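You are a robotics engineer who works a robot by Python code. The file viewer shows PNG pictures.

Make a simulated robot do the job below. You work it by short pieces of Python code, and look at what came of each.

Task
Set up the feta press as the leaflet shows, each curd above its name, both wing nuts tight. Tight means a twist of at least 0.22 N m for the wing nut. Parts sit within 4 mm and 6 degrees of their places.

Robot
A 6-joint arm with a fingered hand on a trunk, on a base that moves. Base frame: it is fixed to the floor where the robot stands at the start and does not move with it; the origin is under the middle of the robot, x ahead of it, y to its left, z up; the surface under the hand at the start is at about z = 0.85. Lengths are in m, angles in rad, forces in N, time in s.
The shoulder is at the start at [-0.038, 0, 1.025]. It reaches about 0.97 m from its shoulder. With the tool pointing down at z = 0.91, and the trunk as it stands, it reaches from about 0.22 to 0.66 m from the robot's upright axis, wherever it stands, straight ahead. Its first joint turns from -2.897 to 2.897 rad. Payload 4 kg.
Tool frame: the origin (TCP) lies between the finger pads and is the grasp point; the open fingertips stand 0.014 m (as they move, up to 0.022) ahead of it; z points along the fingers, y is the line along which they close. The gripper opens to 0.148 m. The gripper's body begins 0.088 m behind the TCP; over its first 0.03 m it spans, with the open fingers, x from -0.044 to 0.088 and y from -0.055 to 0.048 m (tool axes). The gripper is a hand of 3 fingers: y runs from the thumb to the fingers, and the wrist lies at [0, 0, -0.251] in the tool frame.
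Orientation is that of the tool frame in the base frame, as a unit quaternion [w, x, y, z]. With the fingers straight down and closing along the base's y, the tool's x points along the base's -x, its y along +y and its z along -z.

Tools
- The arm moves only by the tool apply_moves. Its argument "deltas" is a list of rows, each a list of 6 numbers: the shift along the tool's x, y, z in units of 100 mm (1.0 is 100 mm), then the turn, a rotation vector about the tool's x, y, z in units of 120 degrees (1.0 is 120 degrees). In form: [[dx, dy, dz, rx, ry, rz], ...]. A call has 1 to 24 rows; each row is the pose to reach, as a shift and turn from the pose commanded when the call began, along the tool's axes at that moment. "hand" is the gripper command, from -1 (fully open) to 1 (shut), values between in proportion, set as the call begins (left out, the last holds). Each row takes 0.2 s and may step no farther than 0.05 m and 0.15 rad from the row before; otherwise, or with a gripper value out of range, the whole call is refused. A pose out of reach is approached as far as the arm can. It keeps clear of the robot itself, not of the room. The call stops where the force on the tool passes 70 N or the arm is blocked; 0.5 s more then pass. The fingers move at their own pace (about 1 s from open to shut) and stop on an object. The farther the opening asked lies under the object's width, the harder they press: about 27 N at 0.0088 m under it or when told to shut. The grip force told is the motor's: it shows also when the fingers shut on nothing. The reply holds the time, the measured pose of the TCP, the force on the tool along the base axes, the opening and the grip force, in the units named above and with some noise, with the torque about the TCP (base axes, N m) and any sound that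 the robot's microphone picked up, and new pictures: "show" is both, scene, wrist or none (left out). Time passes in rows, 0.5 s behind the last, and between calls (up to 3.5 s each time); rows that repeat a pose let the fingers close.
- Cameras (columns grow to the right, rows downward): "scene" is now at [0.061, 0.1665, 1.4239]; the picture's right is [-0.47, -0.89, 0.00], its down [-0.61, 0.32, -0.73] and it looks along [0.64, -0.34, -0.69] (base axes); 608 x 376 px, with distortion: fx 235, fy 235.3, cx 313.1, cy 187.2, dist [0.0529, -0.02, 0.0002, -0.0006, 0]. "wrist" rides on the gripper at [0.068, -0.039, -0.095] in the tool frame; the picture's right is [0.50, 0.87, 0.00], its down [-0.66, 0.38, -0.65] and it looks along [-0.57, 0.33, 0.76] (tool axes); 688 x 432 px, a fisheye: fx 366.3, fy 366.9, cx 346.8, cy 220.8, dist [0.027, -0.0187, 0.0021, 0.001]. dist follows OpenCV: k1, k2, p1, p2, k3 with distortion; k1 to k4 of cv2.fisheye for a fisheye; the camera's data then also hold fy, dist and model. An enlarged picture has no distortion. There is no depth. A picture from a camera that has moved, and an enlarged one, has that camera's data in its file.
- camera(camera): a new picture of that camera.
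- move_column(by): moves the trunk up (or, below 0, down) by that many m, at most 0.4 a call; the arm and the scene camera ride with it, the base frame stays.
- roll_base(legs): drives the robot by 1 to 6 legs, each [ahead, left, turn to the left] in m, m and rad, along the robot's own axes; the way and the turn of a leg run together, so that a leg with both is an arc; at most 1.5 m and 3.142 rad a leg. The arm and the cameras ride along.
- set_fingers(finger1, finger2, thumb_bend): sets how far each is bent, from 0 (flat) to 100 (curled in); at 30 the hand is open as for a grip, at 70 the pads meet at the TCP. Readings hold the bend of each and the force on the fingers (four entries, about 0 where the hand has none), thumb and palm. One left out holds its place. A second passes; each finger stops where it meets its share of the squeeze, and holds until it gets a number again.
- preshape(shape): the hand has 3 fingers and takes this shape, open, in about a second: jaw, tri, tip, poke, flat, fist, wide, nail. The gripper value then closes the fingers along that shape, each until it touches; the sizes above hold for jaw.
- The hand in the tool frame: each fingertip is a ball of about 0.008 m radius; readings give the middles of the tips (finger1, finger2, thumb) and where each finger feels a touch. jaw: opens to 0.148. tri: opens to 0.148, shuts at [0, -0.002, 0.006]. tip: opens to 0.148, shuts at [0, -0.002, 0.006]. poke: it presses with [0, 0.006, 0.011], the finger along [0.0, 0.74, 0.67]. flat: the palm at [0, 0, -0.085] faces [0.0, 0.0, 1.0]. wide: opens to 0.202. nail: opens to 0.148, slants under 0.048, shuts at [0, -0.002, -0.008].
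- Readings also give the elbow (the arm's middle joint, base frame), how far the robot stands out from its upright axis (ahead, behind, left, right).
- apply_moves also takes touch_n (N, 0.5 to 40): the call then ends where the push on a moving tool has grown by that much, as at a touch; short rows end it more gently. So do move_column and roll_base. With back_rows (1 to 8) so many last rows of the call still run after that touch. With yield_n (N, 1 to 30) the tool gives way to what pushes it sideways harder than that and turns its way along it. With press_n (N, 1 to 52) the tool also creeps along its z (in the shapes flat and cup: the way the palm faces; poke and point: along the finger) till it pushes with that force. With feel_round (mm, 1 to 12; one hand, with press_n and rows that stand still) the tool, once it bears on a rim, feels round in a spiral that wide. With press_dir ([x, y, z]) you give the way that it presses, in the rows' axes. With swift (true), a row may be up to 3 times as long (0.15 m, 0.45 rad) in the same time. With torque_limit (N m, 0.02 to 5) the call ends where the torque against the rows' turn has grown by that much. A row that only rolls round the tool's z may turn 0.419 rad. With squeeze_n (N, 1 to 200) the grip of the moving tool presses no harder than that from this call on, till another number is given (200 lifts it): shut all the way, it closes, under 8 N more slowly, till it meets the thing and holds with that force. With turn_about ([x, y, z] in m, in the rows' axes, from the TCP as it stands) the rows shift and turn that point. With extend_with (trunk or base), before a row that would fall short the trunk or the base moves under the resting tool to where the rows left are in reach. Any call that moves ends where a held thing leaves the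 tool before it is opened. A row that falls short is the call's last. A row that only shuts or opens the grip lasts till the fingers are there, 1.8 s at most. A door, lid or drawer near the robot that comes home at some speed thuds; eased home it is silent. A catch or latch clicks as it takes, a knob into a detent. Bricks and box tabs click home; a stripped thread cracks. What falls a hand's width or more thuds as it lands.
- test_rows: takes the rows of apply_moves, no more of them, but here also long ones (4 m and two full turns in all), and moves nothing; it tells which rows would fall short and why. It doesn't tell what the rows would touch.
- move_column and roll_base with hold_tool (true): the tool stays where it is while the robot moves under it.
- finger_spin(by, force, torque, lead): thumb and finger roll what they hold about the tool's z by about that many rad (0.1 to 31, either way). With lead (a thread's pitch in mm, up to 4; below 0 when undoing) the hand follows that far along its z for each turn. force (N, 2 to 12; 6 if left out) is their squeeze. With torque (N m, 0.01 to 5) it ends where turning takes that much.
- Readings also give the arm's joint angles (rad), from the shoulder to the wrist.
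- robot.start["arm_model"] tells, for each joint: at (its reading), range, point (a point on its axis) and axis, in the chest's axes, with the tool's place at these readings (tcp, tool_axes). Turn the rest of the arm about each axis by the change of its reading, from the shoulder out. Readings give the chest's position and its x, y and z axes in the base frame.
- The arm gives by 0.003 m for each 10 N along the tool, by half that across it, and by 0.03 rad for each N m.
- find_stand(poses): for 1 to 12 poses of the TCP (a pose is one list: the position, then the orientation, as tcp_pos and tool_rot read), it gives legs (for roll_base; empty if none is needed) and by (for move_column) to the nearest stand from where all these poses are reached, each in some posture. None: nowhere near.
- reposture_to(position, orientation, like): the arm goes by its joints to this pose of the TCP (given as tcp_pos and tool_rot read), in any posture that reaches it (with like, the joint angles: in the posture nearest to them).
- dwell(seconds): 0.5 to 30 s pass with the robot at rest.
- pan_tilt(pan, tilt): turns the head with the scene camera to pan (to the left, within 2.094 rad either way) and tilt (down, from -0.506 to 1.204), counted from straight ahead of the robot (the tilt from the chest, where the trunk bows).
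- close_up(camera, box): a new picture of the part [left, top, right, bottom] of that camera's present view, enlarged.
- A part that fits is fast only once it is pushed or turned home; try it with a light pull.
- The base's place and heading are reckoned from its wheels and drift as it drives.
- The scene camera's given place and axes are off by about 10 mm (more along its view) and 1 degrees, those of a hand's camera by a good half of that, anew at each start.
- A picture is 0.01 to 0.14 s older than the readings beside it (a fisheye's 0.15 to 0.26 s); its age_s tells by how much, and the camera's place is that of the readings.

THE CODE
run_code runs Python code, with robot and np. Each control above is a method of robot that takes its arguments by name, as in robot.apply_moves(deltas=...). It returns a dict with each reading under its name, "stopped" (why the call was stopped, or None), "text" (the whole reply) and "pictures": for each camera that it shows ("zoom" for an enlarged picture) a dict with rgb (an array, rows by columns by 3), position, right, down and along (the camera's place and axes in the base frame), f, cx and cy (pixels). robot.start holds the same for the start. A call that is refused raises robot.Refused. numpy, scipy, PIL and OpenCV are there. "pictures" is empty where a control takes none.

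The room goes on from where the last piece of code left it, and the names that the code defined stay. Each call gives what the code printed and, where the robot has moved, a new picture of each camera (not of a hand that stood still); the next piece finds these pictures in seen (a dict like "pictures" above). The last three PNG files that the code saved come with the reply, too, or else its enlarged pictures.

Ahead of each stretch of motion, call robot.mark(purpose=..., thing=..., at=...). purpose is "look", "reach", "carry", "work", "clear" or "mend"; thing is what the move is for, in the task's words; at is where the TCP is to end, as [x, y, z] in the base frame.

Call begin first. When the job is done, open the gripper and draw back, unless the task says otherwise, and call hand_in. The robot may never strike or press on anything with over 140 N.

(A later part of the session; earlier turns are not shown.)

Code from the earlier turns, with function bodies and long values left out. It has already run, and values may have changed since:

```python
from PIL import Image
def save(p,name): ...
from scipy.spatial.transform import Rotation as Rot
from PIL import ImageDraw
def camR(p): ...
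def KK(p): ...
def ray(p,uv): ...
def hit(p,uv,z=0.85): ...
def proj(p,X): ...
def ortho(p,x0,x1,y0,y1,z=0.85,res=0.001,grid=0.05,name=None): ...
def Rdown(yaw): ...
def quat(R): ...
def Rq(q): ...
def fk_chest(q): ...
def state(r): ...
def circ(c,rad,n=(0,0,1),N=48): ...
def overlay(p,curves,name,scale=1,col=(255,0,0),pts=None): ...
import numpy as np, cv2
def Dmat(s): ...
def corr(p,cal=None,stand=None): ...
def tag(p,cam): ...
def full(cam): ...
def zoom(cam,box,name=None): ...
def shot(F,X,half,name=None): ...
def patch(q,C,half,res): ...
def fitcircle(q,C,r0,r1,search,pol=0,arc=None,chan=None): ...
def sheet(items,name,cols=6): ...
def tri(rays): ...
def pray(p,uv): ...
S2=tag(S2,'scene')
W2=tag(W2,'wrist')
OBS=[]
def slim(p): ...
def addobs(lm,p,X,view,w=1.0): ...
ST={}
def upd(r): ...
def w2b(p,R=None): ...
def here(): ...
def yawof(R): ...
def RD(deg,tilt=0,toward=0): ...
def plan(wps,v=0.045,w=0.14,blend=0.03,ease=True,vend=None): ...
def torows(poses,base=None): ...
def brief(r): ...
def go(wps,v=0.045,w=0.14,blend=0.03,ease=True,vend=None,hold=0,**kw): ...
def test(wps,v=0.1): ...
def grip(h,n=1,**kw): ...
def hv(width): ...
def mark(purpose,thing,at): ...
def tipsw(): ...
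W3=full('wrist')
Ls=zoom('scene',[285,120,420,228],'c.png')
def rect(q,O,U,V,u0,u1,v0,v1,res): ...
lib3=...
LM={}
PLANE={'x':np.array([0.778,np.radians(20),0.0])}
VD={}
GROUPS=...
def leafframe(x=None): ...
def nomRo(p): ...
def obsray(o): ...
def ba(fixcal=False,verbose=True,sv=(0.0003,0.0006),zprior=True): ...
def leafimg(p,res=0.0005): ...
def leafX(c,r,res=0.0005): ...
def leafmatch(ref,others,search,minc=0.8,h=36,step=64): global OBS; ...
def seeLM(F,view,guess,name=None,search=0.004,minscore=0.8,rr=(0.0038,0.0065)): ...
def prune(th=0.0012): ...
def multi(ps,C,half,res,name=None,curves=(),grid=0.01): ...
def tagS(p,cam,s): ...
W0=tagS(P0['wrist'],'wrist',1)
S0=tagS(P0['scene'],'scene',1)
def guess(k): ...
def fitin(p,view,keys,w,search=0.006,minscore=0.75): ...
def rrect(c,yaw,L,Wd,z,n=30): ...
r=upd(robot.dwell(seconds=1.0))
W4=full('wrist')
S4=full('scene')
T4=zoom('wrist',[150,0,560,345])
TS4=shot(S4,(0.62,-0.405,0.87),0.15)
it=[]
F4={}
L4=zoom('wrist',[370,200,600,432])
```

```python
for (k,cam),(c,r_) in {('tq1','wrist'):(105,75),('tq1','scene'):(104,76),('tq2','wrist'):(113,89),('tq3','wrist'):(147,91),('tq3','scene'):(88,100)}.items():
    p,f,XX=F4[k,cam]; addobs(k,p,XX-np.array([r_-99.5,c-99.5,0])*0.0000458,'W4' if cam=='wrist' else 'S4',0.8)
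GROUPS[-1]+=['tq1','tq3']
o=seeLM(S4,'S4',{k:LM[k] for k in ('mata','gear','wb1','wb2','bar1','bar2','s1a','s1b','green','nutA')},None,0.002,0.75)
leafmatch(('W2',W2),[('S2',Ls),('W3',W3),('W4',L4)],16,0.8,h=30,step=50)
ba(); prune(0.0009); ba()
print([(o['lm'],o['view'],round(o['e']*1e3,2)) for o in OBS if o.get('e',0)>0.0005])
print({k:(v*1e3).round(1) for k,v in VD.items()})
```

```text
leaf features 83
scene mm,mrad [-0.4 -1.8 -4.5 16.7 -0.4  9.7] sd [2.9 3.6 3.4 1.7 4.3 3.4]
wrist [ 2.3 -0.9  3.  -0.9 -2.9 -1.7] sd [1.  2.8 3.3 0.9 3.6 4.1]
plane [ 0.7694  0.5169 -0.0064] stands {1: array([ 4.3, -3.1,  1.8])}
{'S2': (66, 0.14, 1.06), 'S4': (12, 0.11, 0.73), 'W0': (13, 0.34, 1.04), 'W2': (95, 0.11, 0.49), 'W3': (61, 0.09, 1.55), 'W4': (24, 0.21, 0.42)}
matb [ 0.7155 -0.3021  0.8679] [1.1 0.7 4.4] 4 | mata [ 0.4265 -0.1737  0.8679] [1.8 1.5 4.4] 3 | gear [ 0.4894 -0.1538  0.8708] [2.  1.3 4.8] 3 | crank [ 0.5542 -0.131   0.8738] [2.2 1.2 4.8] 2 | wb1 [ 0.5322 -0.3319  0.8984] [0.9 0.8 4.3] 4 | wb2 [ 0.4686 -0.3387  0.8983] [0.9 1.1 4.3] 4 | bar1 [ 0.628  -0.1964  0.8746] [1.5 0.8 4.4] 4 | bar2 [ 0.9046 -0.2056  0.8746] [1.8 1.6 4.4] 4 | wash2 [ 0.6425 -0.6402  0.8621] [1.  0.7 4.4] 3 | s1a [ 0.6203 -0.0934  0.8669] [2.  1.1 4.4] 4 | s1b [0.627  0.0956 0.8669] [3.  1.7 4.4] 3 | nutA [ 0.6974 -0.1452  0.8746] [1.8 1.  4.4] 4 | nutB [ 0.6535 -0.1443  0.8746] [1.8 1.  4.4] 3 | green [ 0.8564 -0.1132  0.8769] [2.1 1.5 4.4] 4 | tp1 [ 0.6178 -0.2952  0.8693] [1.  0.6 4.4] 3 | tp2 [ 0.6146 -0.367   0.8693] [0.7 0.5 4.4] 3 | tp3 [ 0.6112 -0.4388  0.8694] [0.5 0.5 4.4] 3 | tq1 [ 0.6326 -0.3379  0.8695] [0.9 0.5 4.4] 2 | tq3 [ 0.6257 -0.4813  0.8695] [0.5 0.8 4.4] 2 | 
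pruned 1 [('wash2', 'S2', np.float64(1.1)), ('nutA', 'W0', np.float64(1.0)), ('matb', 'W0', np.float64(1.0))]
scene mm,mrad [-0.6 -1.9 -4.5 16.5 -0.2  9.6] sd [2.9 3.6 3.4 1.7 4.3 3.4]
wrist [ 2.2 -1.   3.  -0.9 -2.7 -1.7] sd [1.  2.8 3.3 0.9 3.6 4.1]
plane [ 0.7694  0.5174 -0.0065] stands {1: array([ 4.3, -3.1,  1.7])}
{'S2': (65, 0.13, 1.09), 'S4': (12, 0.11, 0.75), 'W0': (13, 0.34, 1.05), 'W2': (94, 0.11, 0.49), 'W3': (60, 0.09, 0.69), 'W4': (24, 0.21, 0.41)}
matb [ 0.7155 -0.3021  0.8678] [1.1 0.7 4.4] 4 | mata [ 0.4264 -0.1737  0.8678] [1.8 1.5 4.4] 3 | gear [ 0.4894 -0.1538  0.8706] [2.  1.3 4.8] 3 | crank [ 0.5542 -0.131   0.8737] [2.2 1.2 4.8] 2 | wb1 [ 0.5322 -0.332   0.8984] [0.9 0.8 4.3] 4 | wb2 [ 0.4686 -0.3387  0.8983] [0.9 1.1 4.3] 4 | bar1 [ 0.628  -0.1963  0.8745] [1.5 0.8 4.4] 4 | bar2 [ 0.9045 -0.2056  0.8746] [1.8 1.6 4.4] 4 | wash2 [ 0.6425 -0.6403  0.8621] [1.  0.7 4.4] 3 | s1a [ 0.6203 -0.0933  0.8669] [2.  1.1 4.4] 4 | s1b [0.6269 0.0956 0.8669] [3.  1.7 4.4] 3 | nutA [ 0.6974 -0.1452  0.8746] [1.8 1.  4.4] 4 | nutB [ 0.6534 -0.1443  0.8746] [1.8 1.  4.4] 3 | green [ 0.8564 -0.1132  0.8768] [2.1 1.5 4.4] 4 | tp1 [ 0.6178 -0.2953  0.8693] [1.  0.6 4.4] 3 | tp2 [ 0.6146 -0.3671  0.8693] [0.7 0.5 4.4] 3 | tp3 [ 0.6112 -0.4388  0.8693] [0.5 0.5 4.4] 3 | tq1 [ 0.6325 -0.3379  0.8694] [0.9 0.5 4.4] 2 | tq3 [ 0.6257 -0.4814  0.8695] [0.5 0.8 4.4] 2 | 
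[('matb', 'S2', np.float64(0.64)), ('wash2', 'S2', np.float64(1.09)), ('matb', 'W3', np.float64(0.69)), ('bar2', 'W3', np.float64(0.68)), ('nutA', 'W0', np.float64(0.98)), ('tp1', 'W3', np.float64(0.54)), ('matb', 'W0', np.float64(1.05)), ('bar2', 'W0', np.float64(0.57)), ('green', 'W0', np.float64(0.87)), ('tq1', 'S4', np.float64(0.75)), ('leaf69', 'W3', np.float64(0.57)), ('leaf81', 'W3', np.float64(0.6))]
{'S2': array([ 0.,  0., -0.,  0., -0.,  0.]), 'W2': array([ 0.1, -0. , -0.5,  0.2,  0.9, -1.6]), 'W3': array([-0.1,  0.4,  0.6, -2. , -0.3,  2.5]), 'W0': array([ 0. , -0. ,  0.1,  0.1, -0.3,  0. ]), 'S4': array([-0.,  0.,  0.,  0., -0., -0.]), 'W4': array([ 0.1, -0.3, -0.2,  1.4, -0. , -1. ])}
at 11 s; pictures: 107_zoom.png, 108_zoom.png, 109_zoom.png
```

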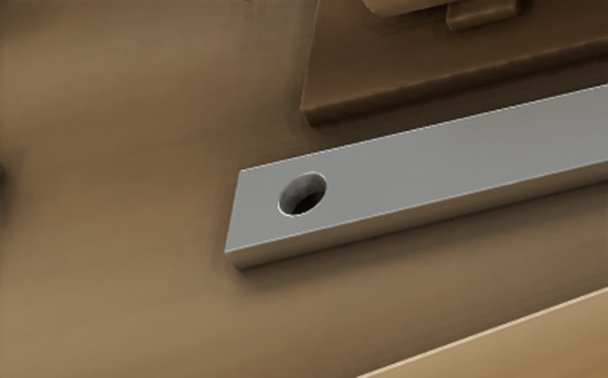

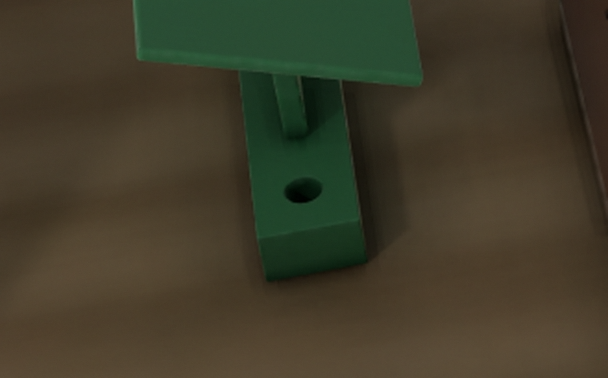

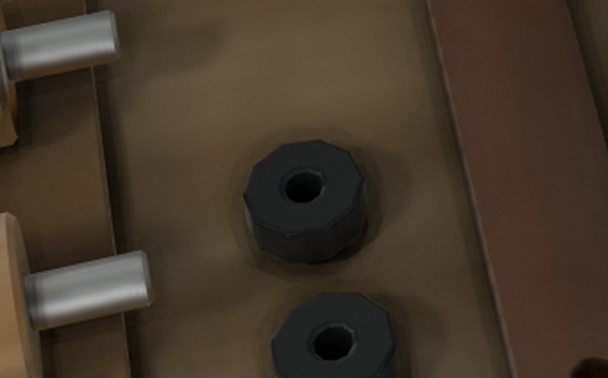

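```python
Rt=RD(-92.6); ct=(LM['tq1']+LM['tq3'])/2; pt=ct+0.0178*Rt[:,1]
mark('reach','tray',(pt[0],pt[1],0.875))
r=go([((pt[0],pt[1],0.905),Rt),((pt[0],pt[1],0.884),Rt)],blend=0.01)
print(tipsw().round(4))
rows=torows([(np.array([pt[0],pt[1],z]),Rt) for z in np.arange(0.880,0.858,-0.004)])
rows.append(list(np.array(rows[-1])+[0,0,-0.03,0,0,0]))
r=upd(robot.apply_moves(deltas=rows,touch_n=3,back_rows=1)); brief(r); print(r['text']); print(tipsw().round(4))
```

```text
t12.7 p[ 0.6458 -0.4114  0.882 ] yaw-92.6 tilt0.4 F[0.0, 0.7, -0.1] M[0.03, -0.02, 0.01] w0.1412 ff0.1 [0.0, 0.0, 0.1, 0.0, 0.1, 0.0] stop=None joints allow a turn about the tool's z of: [3.142, -2.793]
[[ 0.6878 -0.3455  0.8763]
 [ 0.6819 -0.4807  0.8757]
 [ 0.5667 -0.4085  0.8767]]
t14.7 p[ 0.6474 -0.4112  0.8632] yaw-92.3 tilt0.2 F[0.8, -0.5, 1.1] M[0.02, 0.0, 0.0] w0.1412 ff0.0 [0.4, 0.3, 0.0, 0.0, 0.6, 0.0] stop=stopped in row 7: the force on the tool changed by as much as was asked; the commanded pose now lies on the row's line, as far along as the tool got touch: [[0.0693, 0.0391, 0.0125], -, [0.0001, -0.0786, 0.0129]] joints allow a turn about the tool's z of: [3.142, -2.793] stopped in row 7: the force on the tool changed by as much as was asked; the commanded pose now lies on the row's line, as far along as the tool got
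t: 14.7
tcp_pos: [0.6474, -0.4112, 0.8632]
tool_rot: [0.002, 0.721, 0.693, 0.0]
wrist_force: [0.8, -0.5, 1.1]
moment: [0.02, 0.0, 0.0]
width: 0.1412
finger_force: 0.0
shape: jaw
bend: [32.0, 32.0, 32.0]
finger forces: [0.4, 0.3, 0.0, 0.0, 0.6, 0.0]
fingertips: [[0.0677, 0.039, 0.006], [-0.0676, 0.0392, 0.0058], [-0.0007, -0.0791, 0.0055]]
touch: [[0.0693, 0.0391, 0.0125], -, [0.0001, -0.0786, 0.0129]]
joint angles: [0.209, 0.449, 0.0, 1.627, 0.049, 0.881, -0.192]
elbow: [0.3651, -0.3418, 1.3039]
joints allow a turn about the tool's z of: [3.142, -2.793]
trunk travel left (down, up): [-0.175, 0.142]
robot x, y, heading: [0.1501, -0.3054, 0.006]
stands out: [0.55, 0.313, 0.356, 0.26]
chest position: [0.0847, -0.3059, 1.0301]
chest axes: [[0.9823, 0.0047, -0.1874], [-0.0048, 1.0, 0.0], [0.1874, 0.0009, 0.9823]]
head pan, tilt: [-0.3, 0.651]
stopped in row 7: the force on the tool changed by as much as was asked; the commanded pose now lies on the row's line, as far along as the tool got
[[ 0.6891 -0.3451  0.8571]
 [ 0.6839 -0.4803  0.8577]
 [ 0.5683 -0.4088  0.8575]]
at 15 s; pictures: scene, wrist
```

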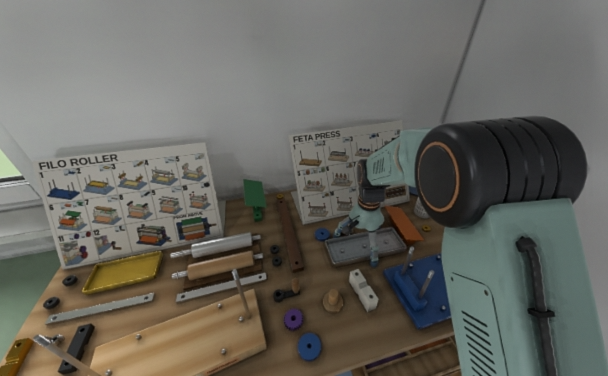

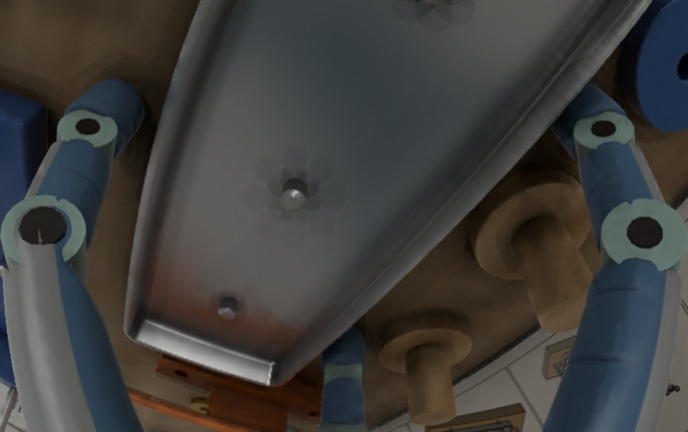

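```python
ZT=0.8505
p,R=here()
r=upd(robot.apply_moves(deltas=torows([(p+[0,0,0.0025],R)]*3),hand=hv(0.108),squeeze_n=16)); brief(r); print(r['text']); print(tipsw().round(4))
S5=full('scene'); W5=full('wrist')
Ha=shot(S5,(0.5,-0.335,0.875),0.05,'a.png'); Hb=shot(S5,(0.62,-0.10,0.86),0.025,'b.png')
```

```text
t15.8 p[ 0.6467 -0.4109  0.8666] yaw-92.3 tilt0.2 F[0.3, 0.0, 0.0] M[0.0, -0.02, 0.01] w0.1189 ff16.0 [0.6, 1.0, 0.0, 0.1, 1.9, 0.0] stop=None mean force: [0.13, -0.03, 0.05] touch: [[0.0562, 0.0256, 0.0075], [-0.0541, 0.0252, 0.0061], [-0.0003, -0.0631, 0.0024]] joints allow a turn about the tool's z of: [3.142, -2.793]
t: 15.8
tcp_pos: [0.6467, -0.4109, 0.8666]
tool_rot: [0.002, 0.721, 0.693, 0.0]
wrist_force: [0.3, 0.0, 0.0]
mean force: [0.13, -0.03, 0.05]
moment: [0.0, -0.02, 0.01]
width: 0.1189
finger_force: 16.0
shape: jaw
bend: [39.0, 41.0, 36.0]
finger forces: [0.6, 1.0, 0.0, 0.1, 1.9, 0.0]
fingertips: [[0.0557, 0.0318, 0.0078], [-0.0535, 0.0326, 0.0056], [0.0002, -0.0694, 0.0077]]
touch: [[0.0562, 0.0256, 0.0075], [-0.0541, 0.0252, 0.0061], [-0.0003, -0.0631, 0.0024]]
joint angles: [0.208, 0.445, 0.0, 1.625, 0.047, 0.885, -0.188]
elbow: [0.3645, -0.3466, 1.304]
joints allow a turn about the tool's z of: [3.142, -2.793]
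trunk travel left (down, up): [-0.175, 0.142]
robot x, y, heading: [0.1501, -0.3054, 0.006]
stands out: [0.548, 0.313, 0.356, 0.26]
chest position: [0.0849, -0.3059, 1.0301]
chest axes: [[0.9823, 0.0047, -0.1875], [-0.0048, 1.0, 0.0], [0.1875, 0.0009, 0.9823]]
head pan, tilt: [-0.3, 0.651]
[[ 0.6807 -0.3565  0.8587]
 [ 0.6772 -0.4657  0.8612]
 [ 0.5774 -0.408   0.8587]]
at 16 s; pictures: scene, wrist, a.png, b.png
```

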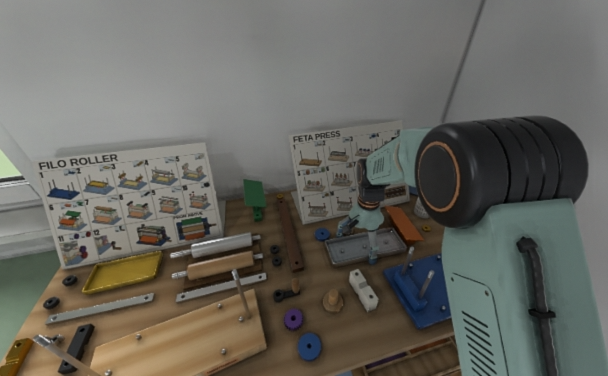

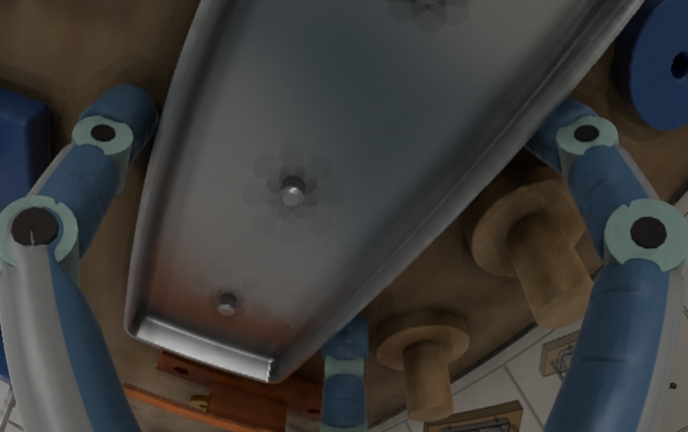

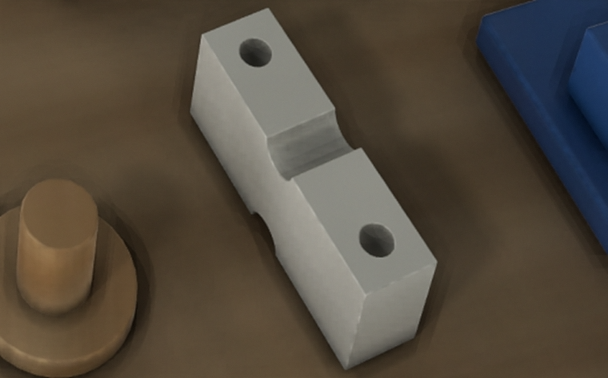

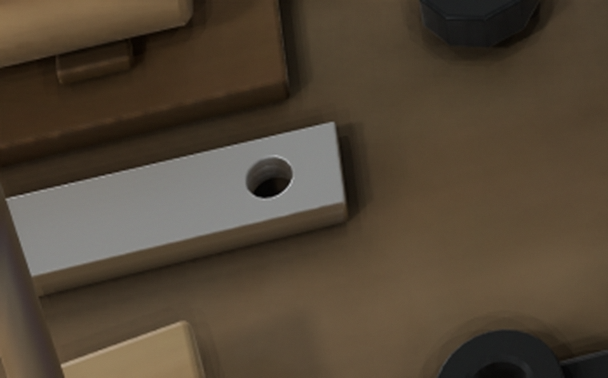

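```python
def height(p,top,bot,ztop):
    q=corr(p); X=hit(q,top,ztop); o=q['position']; d=ray(q,bot)[0]
    Y,e=tri([(X,np.array([0,0,1.])),(o,d)]); return ztop-Y[2]
hs=[height(Ha,a,b,LM['wb1'][2]) for a,b in (((365,293),(346,370)),((203,35),(190,113)),((437,263),(415,337)))]
h2=height(Hb,(344,202),(347,222),LM['s1a'][2]); print(hs,h2,LM['wb1'][2]-np.mean(hs),LM['s1a'][2]-h2)
ZFIX={'wb1':ZT+np.mean(hs),'s1a':ZT+h2}
lib3=lib3.replace("x[a0:a1]/0.1,","x[a0:a1]/0.1,[(X[li[k],2]-z)/0.0005 for k,z in ZFIX.items() if k in li],")
keep=(dict(LM),dict(PLANE),[list(g) for g in GROUPS]); exec(lib3); LM.update(keep[0]); PLANE.update(keep[1]); GROUPS[:]=keep[2]
ba(sv=(0.0004,0.001))
r=upd(robot.apply_moves(deltas=[[0]*6]*2,hand=1.0,squeeze_n=18)); brief(r); print(r['bend'],ST['tips'])
```

```text
[np.float64(0.04213020029701153), np.float64(0.04176925489549521), np.float64(0.04042450382116225)] 0.0072147740387423775 0.8569117326636485 0.8596800075468614
scene mm,mrad [-1.   1.6 -1.2 13.5 -0.3  6.5] sd [3.  1.5 2.9 1.8 4.4 3.5]
wrist [ 2.3 -4.9  8.2  1.3 -3.3 -4.1] sd [1.1 0.6 1.2 1.1 3.6 4.1]
plane [ 0.7744  0.5194 -0.0052] stands {1: array([ 3.6, -3.1,  2.5])}
{'S2': (65, 0.12, 1.1), 'S4': (12, 0.11, 0.51), 'W0': (13, 0.35, 1.09), 'W2': (94, 0.09, 0.39), 'W3': (60, 0.07, 0.49), 'W4': (24, 0.15, 0.26)}
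matb [ 0.7157 -0.3022  0.86  ] [1.1 0.8 0.7] 4 | mata [ 0.4259 -0.174   0.86  ] [1.8 1.6 0.7] 3 | gear [ 0.4891 -0.154   0.8626] [2.  1.4 2. ] 3 | crank [ 0.554  -0.1309  0.8656] [2.2 1.4 2. ] 2 | wb1 [ 0.532  -0.3324  0.8916] [1.  0.9 0.4] 4 | wb2 [ 0.4684 -0.3392  0.8915] [1.  1.2 0.5] 4 | bar1 [ 0.628  -0.1963  0.8666] [1.6 1.1 0.6] 4 | bar2 [ 0.9042 -0.205   0.8667] [1.9 1.7 0.6] 4 | wash2 [ 0.6428 -0.641   0.8552] [1.1 0.8 1. ] 3 | s1a [ 0.6205 -0.0929  0.8582] [2.1 1.4 0.4] 4 | s1b [0.6266 0.0967 0.8581] [3.1 2.  0.5] 3 | nutA [ 0.6976 -0.1449  0.8663] [1.8 1.3 0.6] 4 | nutB [ 0.6535 -0.1441  0.8663] [1.8 1.2 0.6] 3 | green [ 0.8571 -0.1125  0.8679] [2.2 1.7 0.7] 4 | tp1 [ 0.6175 -0.2956  0.8621] [1.1 0.8 0.6] 3 | tp2 [ 0.6144 -0.3675  0.8621] [0.8 0.6 0.6] 3 | tp3 [ 0.6112 -0.4393  0.8622] [0.6 0.6 0.6] 3 | tq1 [ 0.6327 -0.3381  0.8622] [0.9 0.7 0.6] 2 | tq3 [ 0.626  -0.4818  0.8622] [0.6 0.8 0.7] 2 | 
t16.7 p[ 0.6468 -0.4107  0.8668] yaw-92.3 tilt0.4 F[1.2, 0.5, -0.5] M[0.05, -0.17, 0.02] w0.0936 ff18.6 [13.5, 14.3, 0.0, 0.0, 24.9, 0.1] stop=None mean force: [0.44, 0.68, 0.79] touch: [[0.0419, 0.0247, 0.0071], [-0.0399, 0.0242, 0.0069], [0.0001, -0.0631, -0.0016]] joints allow a turn about the tool's z of: [3.142, -2.793]
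[47.0, 48.0, 41.0] [[ 0.0417  0.0296  0.0058]
 [-0.0399  0.0301  0.0058]
 [-0.0003 -0.0687  0.0056]]
at 17 s; pictures: scene, wrist
```

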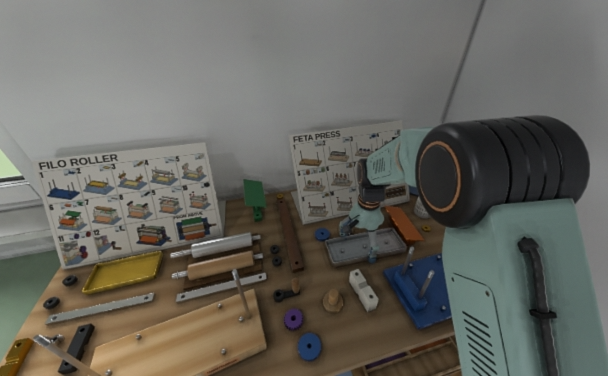

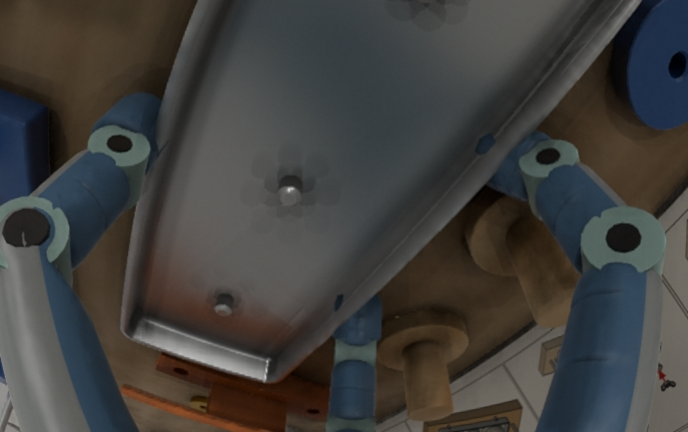

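```python
mark('look','press base',here()[0])
r=upd(robot.pan_tilt(pan=0.35,tilt=0.85))
S6=full('scene')
PB=shot(S6,(0.51,0.085,0.92),0.2,'a.png')
multi([PB,W0],(0.51,0.085,0.888),(0.09,0.19),0.0004,'b.png');
```

```text
at 18 s; pictures: scene, wrist, a.png, b.png
```

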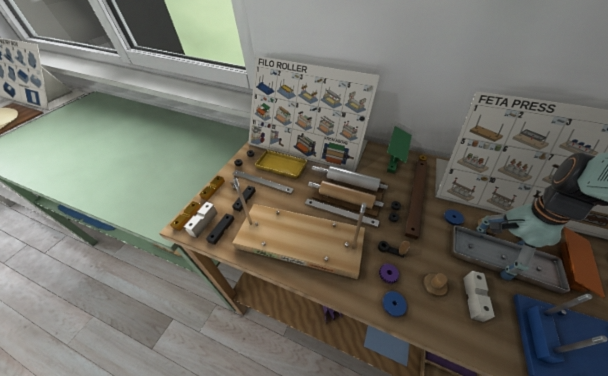

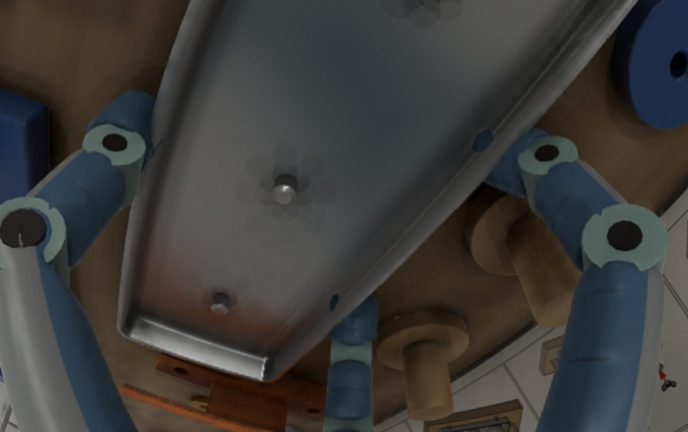

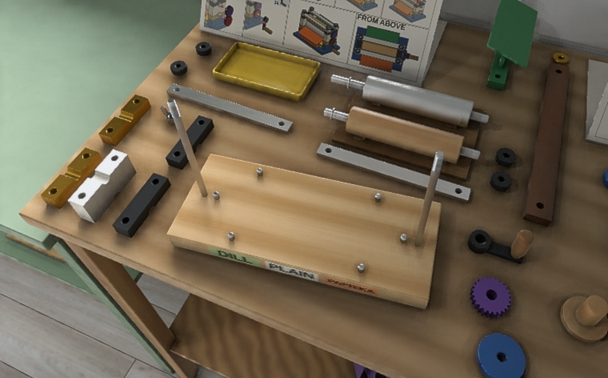

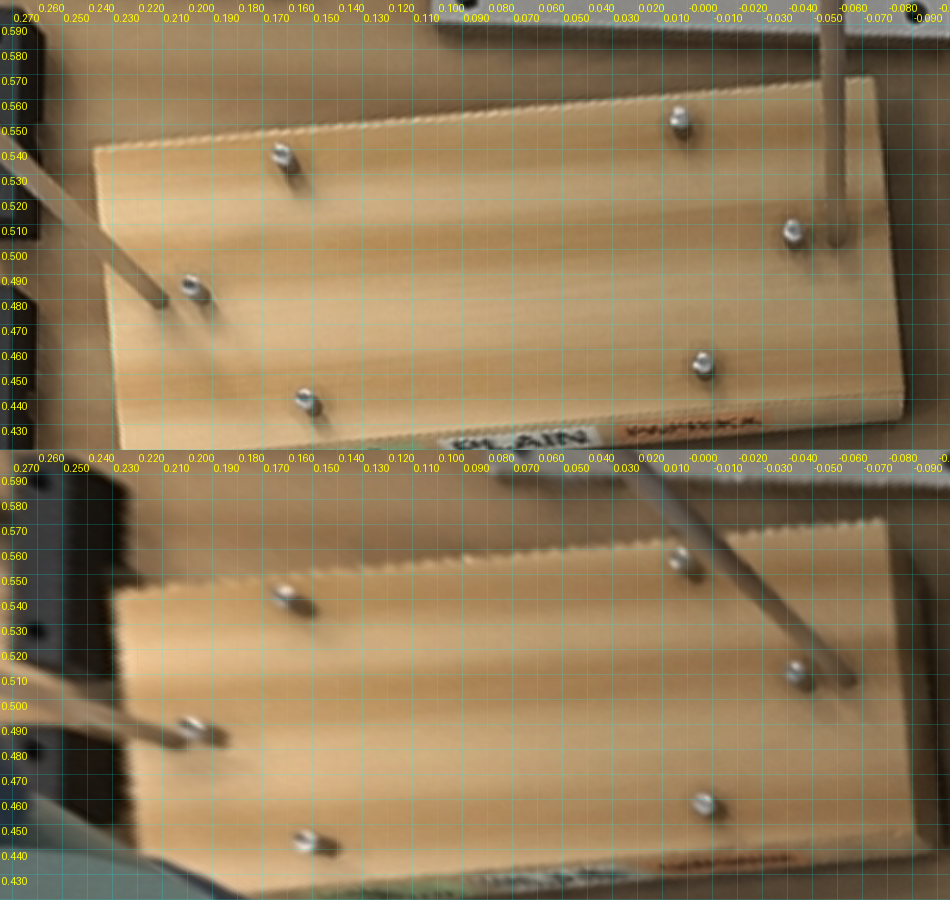

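```python
o=seeLM(S6,'S6',{k:guess(k) for k in ('mata','matb','gear','crank','wb1','wb2','bar1','bar2','s1a','s1b','s2a','s2b','green','nutA','nutB','nutC','nutD','bb','wash1')},'a.png',0.006,0.7)
ba(sv=(0.0004,0.001))
PEG=dict(pBL=(0.547,0.167),pBR=(0.562,0.0085),pFL=(0.449,0.158),pFR=(0.4635,-0.001),pL=(0.495,0.204),pR=(0.517,-0.037))
it=[]; PF={}
for k,xy in PEG.items():
    X=np.r_[xy,0.888]+[0.002,0,0]; p=shot(S6,X,0.014); im,n=patch(corr(p),X,0.01,0.0001); PF[k]=(p,X)
    I=Image.fromarray(np.clip(im*1.3,0,255).astype(np.uint8)); it.append((k,I))
for k,xy in PEG.items():
    X=PF[k][1]; im,n=patch(corr(W0),X,0.01,0.0001)
    I=Image.fromarray(np.clip(im*1.3,0,255).astype(np.uint8)); it.append((k,I))
sheet(it,'b.png',6)
```

```text
scene mm,mrad [ 3.7  1.9 -1.2 12.4 -6.7  1.4] sd [1.1 1.3 1.4 1.4 1.6 1.7]
wrist [  0.8  -5.1   8.6   1.6   2.  -10.1] sd [0.6 0.5 0.7 1.1 1.7 1.8]
plane [0.7742 0.5198 0.0029] stands {1: array([ 1.4, -4.9,  2.8])}
{'S2': (70, 0.12, 1.1), 'S4': (12, 0.1, 0.54), 'S6': (18, 0.07, 0.33), 'W0': (13, 0.42, 1.13), 'W2': (94, 0.09, 0.39), 'W3': (60, 0.08, 0.55), 'W4': (24, 0.15, 0.26)}
matb [ 0.7141 -0.3021  0.8598] [0.7 0.6 0.6] 5 | mata [ 0.424  -0.1765  0.8598] [0.7 0.8 0.6] 4 | gear [ 0.4867 -0.156   0.8631] [1.1 0.7 1.6] 4 | crank [ 0.5516 -0.1324  0.8654] [1.2 0.8 1.5] 3 | wb1 [ 0.531  -0.3338  0.8917] [0.5 0.5 0.4] 5 | wb2 [ 0.4676 -0.3411  0.8916] [0.5 0.6 0.5] 5 | bar1 [ 0.6258 -0.1971  0.8665] [0.8 0.7 0.5] 5 | bar2 [ 0.9015 -0.2035  0.8666] [1.2 0.9 0.6] 5 | wash1 [ 0.9527 -0.2073  0.8551] [1.5 1.  0.9] 2 | wash2 [ 0.6442 -0.641   0.8551] [0.7 0.7 0.9] 3 | s1a [ 0.6175 -0.0939  0.8581] [0.9 0.8 0.4] 5 | s1b [0.6221 0.0956 0.8581] [1.3 1.2 0.5] 4 | s2a [0.6456 0.1811 0.8581] [1.5 1.4 0.5] 2 | nutA [ 0.6949 -0.1452  0.8662] [0.9 0.8 0.5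] 5 | nutB [ 0.6509 -0.1447  0.8662] [0.9 0.7 0.5] 4 | green [ 0.854  -0.1114  0.8676] [1.2 0.9 0.7] 5 | nutC [0.7556 0.38   0.8662] [2.  2.  0.6] 2 | nutD [0.6976 0.3935 0.8662] [2.  2.  0.6] 2 | bb [0.5976 0.2889 0.8699] [4.9 5.  6.7] 2 | tp1 [ 0.6161 -0.2963  0.8621] [0.6 0.6 0.6] 3 | tp2 [ 0.6136 -0.3681  0.8621] [0.5 0.5 0.6] 3 | tp3 [ 0.611  -0.4399  0.8621] [0.5 0.5 0.6] 3 | tq1 [ 0.6316 -0.3386  0.8622] [0.6 0.5 0.6] 2 | tq3 [ 0.6261 -0.4821  0.8622] [0.6 0.7 0.6] 2 |
at 18 s; pictures: a.png, b.png
```

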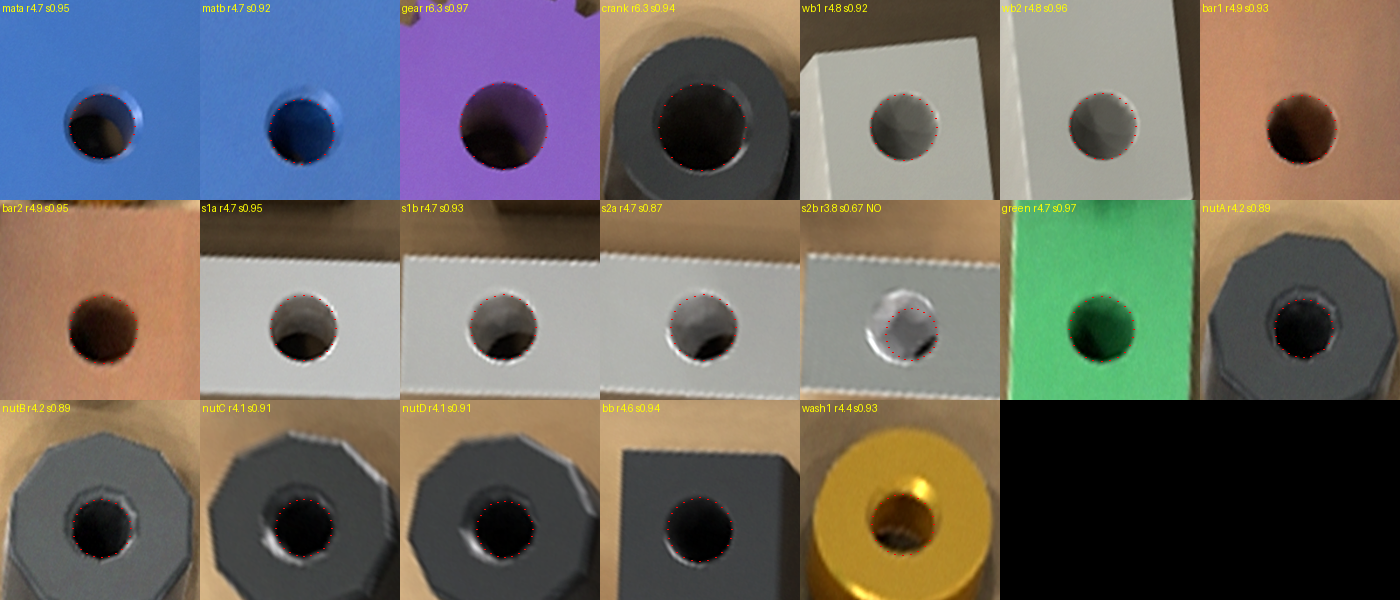

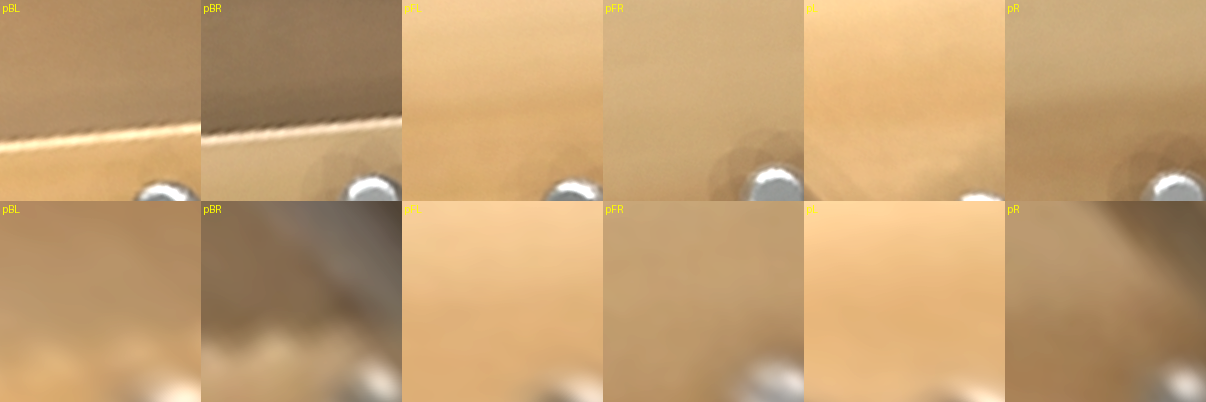

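```python
def tiles(views,pts,name,half=0.01,size=200,cols=None):
    """views: {view:(picture, is_full)}; level patches round each point"""
    it=[]; T={}
    for v,(F,isfull) in views.items():
        for k,X in pts.items():
            X=np.array(X,float); p=shot(F,X,half*1.5) if isfull else F
            if p is None: it.append((f'{v} {k} out',Image.new('RGB',(size+1,size+1)))); continue
            res=2*half/size; im,n=patch(corr(p),X,half+1e-9,res); T[v,k]=(p,X,res,n)
            I=Image.fromarray(np.clip(im*(215/max(np.percentile(im,98),50)),0,255).astype(np.uint8)); D=ImageDraw.Draw(I); D.line([n-3,n,n+3,n],fill=(255,0,0)); D.line([n,n-3,n,n+3],fill=(255,0,0))
            it.append((f'{v} {k}',I))
    sheet(it,name,cols or len(pts)); return T
def click(T,v,k,c,r,w=0.7,add=True):
    p,X,res,n=T[v,k]; Y=X-np.array([r-n,c-n,0])*res
    if add: addobs(k,p,Y,v,w)
    return Y
pts={k:PF[k][1]+[-0.0102,-0.007,0] for k in PEG}
T=tiles({'S6':(S6,1),'W0':(W0,0)},pts,'a.png')
print(tri([pray(PB,(440,156)),pray(W0,(433,335))]), tri([pray(PB,(440,156)),pray(S0,(308,161))]),tri([pray(PB,(171,104)),pray(S0,(200,203))]))
```

```text
(array([ 0.50808525, -0.06206691,  1.05318975]), [0.00043702576288954685, 0.0004370257628896152]) (array([ 0.51190774, -0.06105066,  1.05041286]), [0.0018337711598606042, 0.001833771159860743]) (array([0.48125128, 0.21283923, 1.05255027]), [0.0018450377027508448, 0.0018450377027508977])
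at 18 s; pictures: a.png
```

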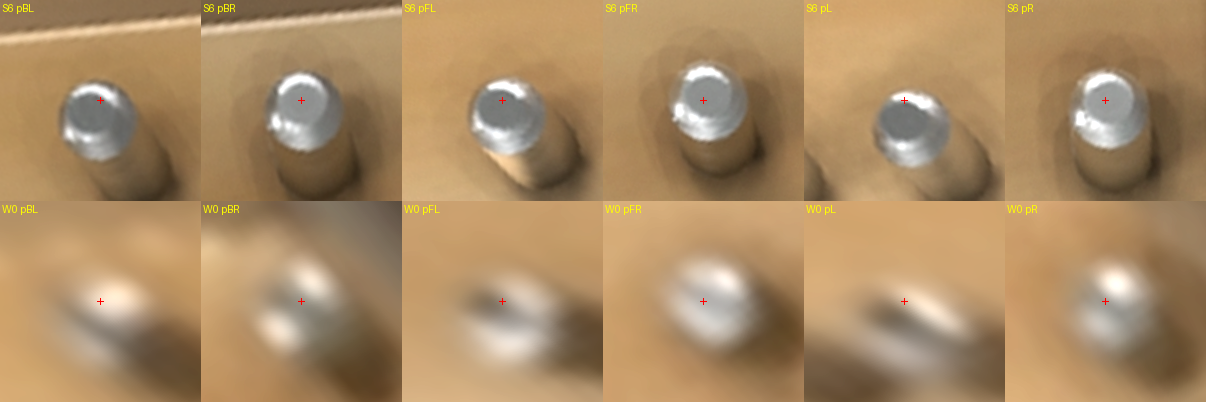

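```python
for k,a,b in zip(PEG,[(92,108),(101,98),(98,108),(104,93),(100,119),(102,97)],[(98,108),(99,98),(98,108),(102,96),(97,118),(103,99)]):
    click(T,'S6',k,*a); click(T,'W0',k,*b,w=0.4)
GROUPS.append(list(PEG)); ba(sv=(0.0004,0.001),verbose=2)
def pressframe():
    P=np.array([LM[k] for k in PEG]); c=P.mean(0)
    u=(LM['pBL']-LM['pBR'])*0.16+(LM['pFL']-LM['pFR'])*0.16+(LM['pL']-LM['pR'])*0.24; yaw=np.degrees(np.arctan2(-u[0],u[1]))
    return c,yaw
PC,PY=pressframe(); print(PC,PY)
Rz=Rot.from_euler('z',-PY,degrees=True); print({k:Rz.apply(LM[k]-PC).round(4) for k in PEG})
mark('carry','tray',(0.515,0.076,0.895))
p,R=here()
test([(p+[0,0,0.05],R),((0.62,-0.30,1.09),RD(-88)),((0.52,0.07,1.09),RD(-85)),((0.52,0.076,0.9),RD(-85))])
r=go([(p+[0,0,0.06],R)],v=0.03,hold=1); print(ST['tips'])
```

```text
scene mm,mrad [ 3.6  2.  -1.1 12.6 -6.6  1.4] sd [1.1 1.2 1.4 1.4 1.6 1.7]
wrist [  0.8  -5.1   8.6   1.6   2.  -10. ] sd [0.6 0.5 0.7 1.1 1.7 1.8]
plane [0.7742 0.5198 0.0028] stands {1: array([ 1.5, -5. ,  2.5])}
{'S2': (70, 0.12, 1.09), 'S4': (12, 0.1, 0.54), 'S6': (24, 0.09, 0.33), 'W0': (19, 0.33, 1.14), 'W2': (94, 0.09, 0.39), 'W3': (60, 0.08, 0.55), 'W4': (24, 0.15, 0.26)}

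[0.49713194 0.07606623 0.88865599] 5.700768056057669
{'pBL': array([ 0.0492,  0.0798, -0.    ]), 'pBR': array([ 0.0493, -0.08  , -0.    ]), 'pFL': array([-0.0492,  0.0801,  0.    ]), 'pFR': array([-0.0493, -0.0801,  0.    ]), 'pL': array([-0.    ,  0.1212,  0.    ]), 'pR': array([ 0.   , -0.121,  0.   ])}
every row is in reach
fingertips at the last pose, as now bent (base frame): [[0.547, 0.121, 0.892], [0.553, 0.038, 0.892], [0.452, 0.071, 0.894]]
t19.2 p[ 0.647  -0.4098  0.9261] yaw-92.3 tilt0.3 F[-0.4, -0.1, -2.2] M[-0.02, -0.04, -0.03] w0.0935 ff18.3 [13.6, 13.9, 0.0, 0.0, 27.4, 0.0] stop=None touch: [[0.043, 0.0226, 0.0056], [-0.0399, 0.0232, 0.0068], [0.0003, -0.0644, -0.0039]] joints allow a turn about the tool's z of: [3.142, -2.793]
[[ 0.0437  0.0291  0.0062]
 [-0.0415  0.0276  0.007 ]
 [ 0.0004 -0.0694  0.0045]]
at 19 s; pictures: scene, wrist
```

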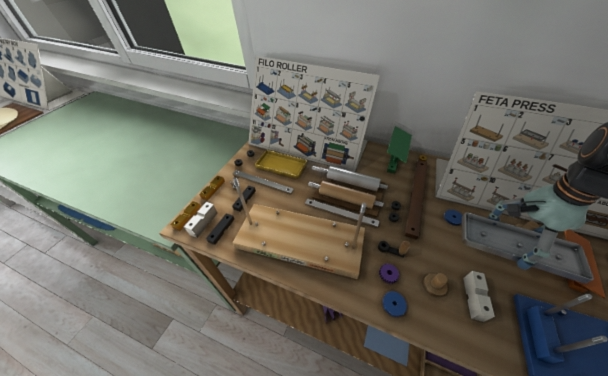

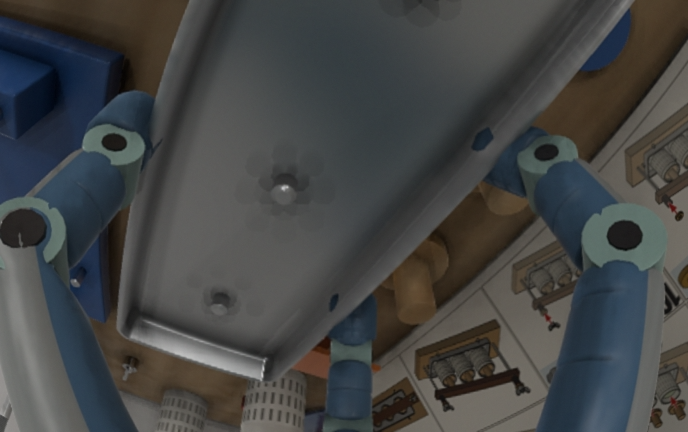

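```python
def toolpose(Wp):
    """precise tool pose (world) from the wrist picture's data"""
    R,o=nomRo(Wp); Rt=R@RC.T; pt=o-Rt@PCAM; Rd,td=Dmat(Wp['stand']); return Rd@pt+td,Rd@Rt
W7=full('wrist'); S7=full('scene'); p,R=here()
# nominal mount from several readings
ms=[]
for Wp,pos,q in ((W0,[0.4022,-0.1954,1.1115],[0.001,0.001,1.0,0.0]),(W2,[0.5555,-0.4992,1.1122],[0.001,-0.001,1.0,0.0]),(W3,[0.6163,-0.3843,1.0295],[-0.002,0.608,0.794,0.0]),(W5,[0.6467,-0.4109,0.8666],[0.002,0.721,0.693,0.0]),(W7,ST['pos'],ST['r']['tool_rot'])):
    Rr=Rq(q); Rc,o=nomRo(Wp); ms.append((Rr.T@(o-np.array(pos)),Rr.T@Rc)); print(ms[-1][0].round(4),Rot.from_matrix(ms[-1][1]).as_rotvec().round(4))
RC=Rot.from_matrix([m[1] for m in ms]).mean().as_matrix(); PCAM=np.mean([m[0] for m in ms],0)
c=p-0.020*R[:,1]+0.0046*R[:,2]
pts={f'th{i}':c+s*0.072*R[:,0] for i,s in ((1,1),(2,0),(3,-1))}
T=tiles({'W7':(W7,1),'S7':(S7,1)},pts,'a.png')
```

```text
[ 0.0671 -0.0386 -0.0952] [-0.6447 -0.3702  1.0011]
[ 0.0677 -0.0388 -0.0946] [-0.6462 -0.3709  0.9969]
[ 0.0677 -0.0404 -0.0948] [-0.645  -0.3721  1.0021]
[ 0.0689 -0.0373 -0.0928] [-0.6417 -0.3734  1.0021]
[ 0.0686 -0.0388 -0.095 ] [-0.6445 -0.3737  1.0011]
at 19 s; pictures: a.png
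```

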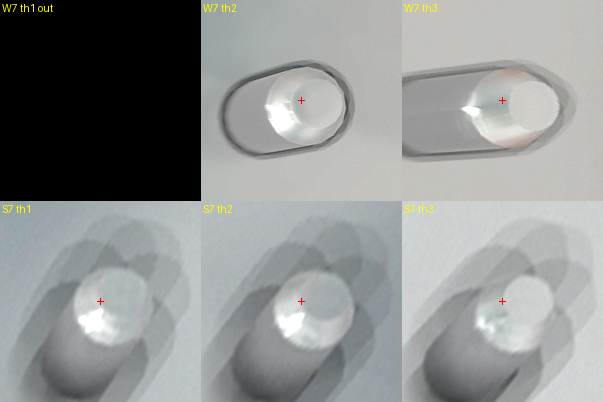

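```python
c30,s30=np.cos(np.pi/6),0.5; sa=0.6540; ca=np.sqrt(1-sa*sa)
RC=np.array([[0.5,c30,0],[-ca*c30,ca*s30,-sa],[-sa*c30,sa*s30,ca]]).T; PCAM=np.array([0.0675,-0.039,-0.095])
print(here()[0], toolpose(W7)[0], toolpose(full('wrist'))[0], toolpose(tag(seen['wrist'],'wrist'))[0], yawof(here()[1]), yawof(toolpose(W7)[1]))
def tray_(T,v,k,c,r):
    p,X,res,n=T[v,k]; Y=X-np.array([r-n,c-n,0])*res; o=corr(p)['position']; d=Y-o; return o,d/np.linalg.norm(d)
X2,e2=tri([tray_(T,'W7','th2',117,103),tray_(T,'S7','th2',124,97)]); X3,e3=tri([tray_(T,'W7','th3',131,105),tray_(T,'S7','th3',126,99)])
o,d=tray_(T,'S7','th1',122,94); z1=2*X2[2]-X3[2]; X1=o+d*(z1-o[2])/d[2]
pt_,Rt_=toolpose(W7)
for X in (X1,X2,X3): print(X.round(4),(Rt_.T@(X-pt_)).round(4))
print(e2,e3,np.linalg.norm(X1-X2),np.linalg.norm(X3-X2))
multi([shot(S7,X2,0.15),zoom('wrist',[110,0,640,390])],X2+[0,0,0.008],(0.06,0.135),0.0003,'a.png',curves=[rrect(X2,-2.6,0.233,0.089,X2[2]+0.008)]);
```

```text
[ 0.647  -0.4098  0.9261] [ 0.64703814 -0.40878615  0.92603455] [ 0.64703814 -0.40878615  0.92603455] [ 0.64703814 -0.40878615  0.92603455] -92.2686805963349 -92.3100376090403
[ 0.6303 -0.3391  0.9216] [ 0.0689 -0.0196  0.0043]
[ 0.6267 -0.4107  0.9219] [-0.0027 -0.0202  0.004 ]
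[ 0.6236 -0.4829  0.9223] [-0.075  -0.0204  0.0038]
[0.00030165988592549433, 0.00030165988592548745] [3.234538420528927e-05, 3.234538420507869e-05] 0.07165282114119946 0.07225080165241023
at 19 s; pictures: a.png
```

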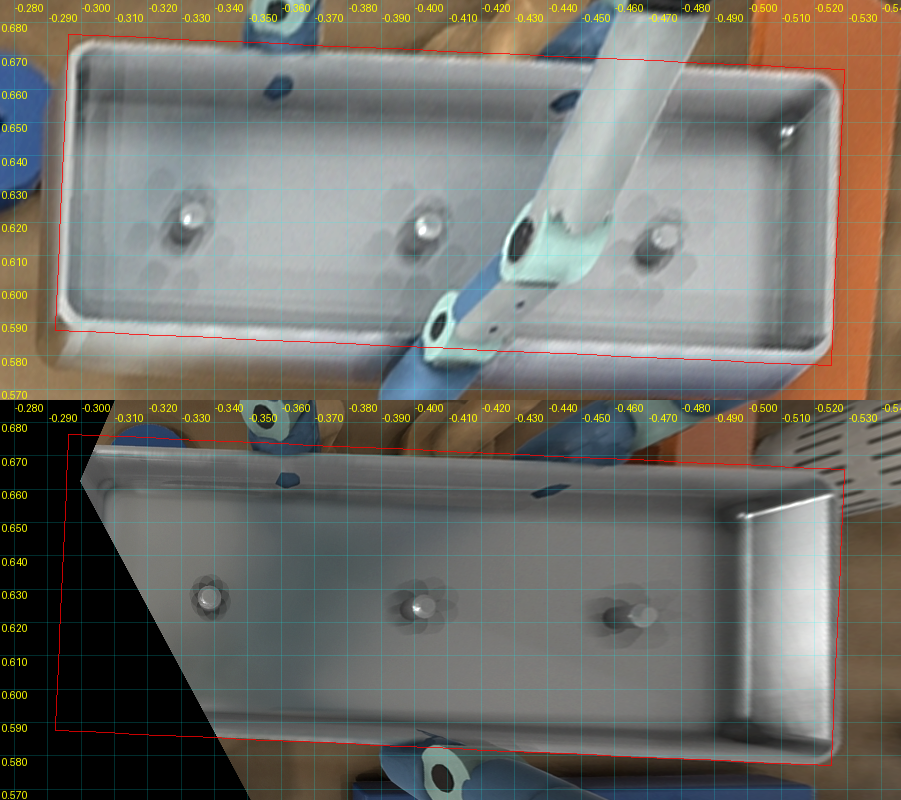

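```python
def sync():
    Wp=full('wrist'); p,R=toolpose(Wp); ST['pos'],ST['R']=w2b(p,R); return Wp
tc=np.array([-0.0029,-0.0201,0.0040]); tu=np.array([0.1439,0.0008,0.0005]); tu/=np.linalg.norm(tu)
def trayTarget(zpeg):
    a=np.radians(PY); U=np.array([-np.sin(a),np.cos(a),0]); 
    tz=np.array([0,0,1.]); tz-=tu*(tu@tz); tz/=np.linalg.norm(tz); A=np.c_[tu,np.cross(tz,tu),tz]; B=np.c_[U,np.cross([0,0,-1.],U),[0,0,-1.]]
    R=B@A.T; return np.array([PC[0],PC[1],zpeg])-R@tc,R
sync()
pT,RT=trayTarget(0.8887+0.0117+0.015); print(pT,yawof(RT))
fw=np.array([np.cos(np.radians(PY)),np.sin(np.radians(PY)),0])
wp=[((0.65,-0.36,0.975),RD(-92)),(np.r_[(pT+0.115*fw)[:2],0.975],RT),(pT+[0,0,0.02],RT),(pT,RT)]
test(wp)
r=go(wp,v=0.04,blend=0.025,hold=1,show='wrist')
print(toolpose(tag(r['pictures']['wrist'],'wrist'))[0].round(4), toolpose(full('wrist'))[0].round(4), r['joint angles'])
```

```text
[0.5168184  0.08104415 0.91941044] -83.98070605986896
every row is in reach
fingertips at the last pose, as now bent (base frame): [[0.542, 0.126, 0.913], [0.55, 0.042, 0.913], [0.448, 0.073, 0.914]]
t23.4 p[0.5181 0.0801 0.9193] yaw-84.0 tilt0.1 F[0.4, 0.1, -2.2] M[0.02, -0.04, -0.02] w0.0935 ff18.3 [13.5, 13.9, 0.0, 0.0, 27.4, 0.1] stop=None touch: [[0.0436, 0.0246, 0.0061], [-0.0401, 0.0228, 0.0056], [-0.0001, -0.0633, -0.0028]] joints allow a turn about the tool's z of: [2.094, -3.665]
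[0.5186 0.0806 0.9198] [0.5186 0.0806 0.9198] [-0.799, 0.461, 0.0, 1.51, -0.152, 1.042, 0.768]
at 23 s; pictures: scene, wrist
```

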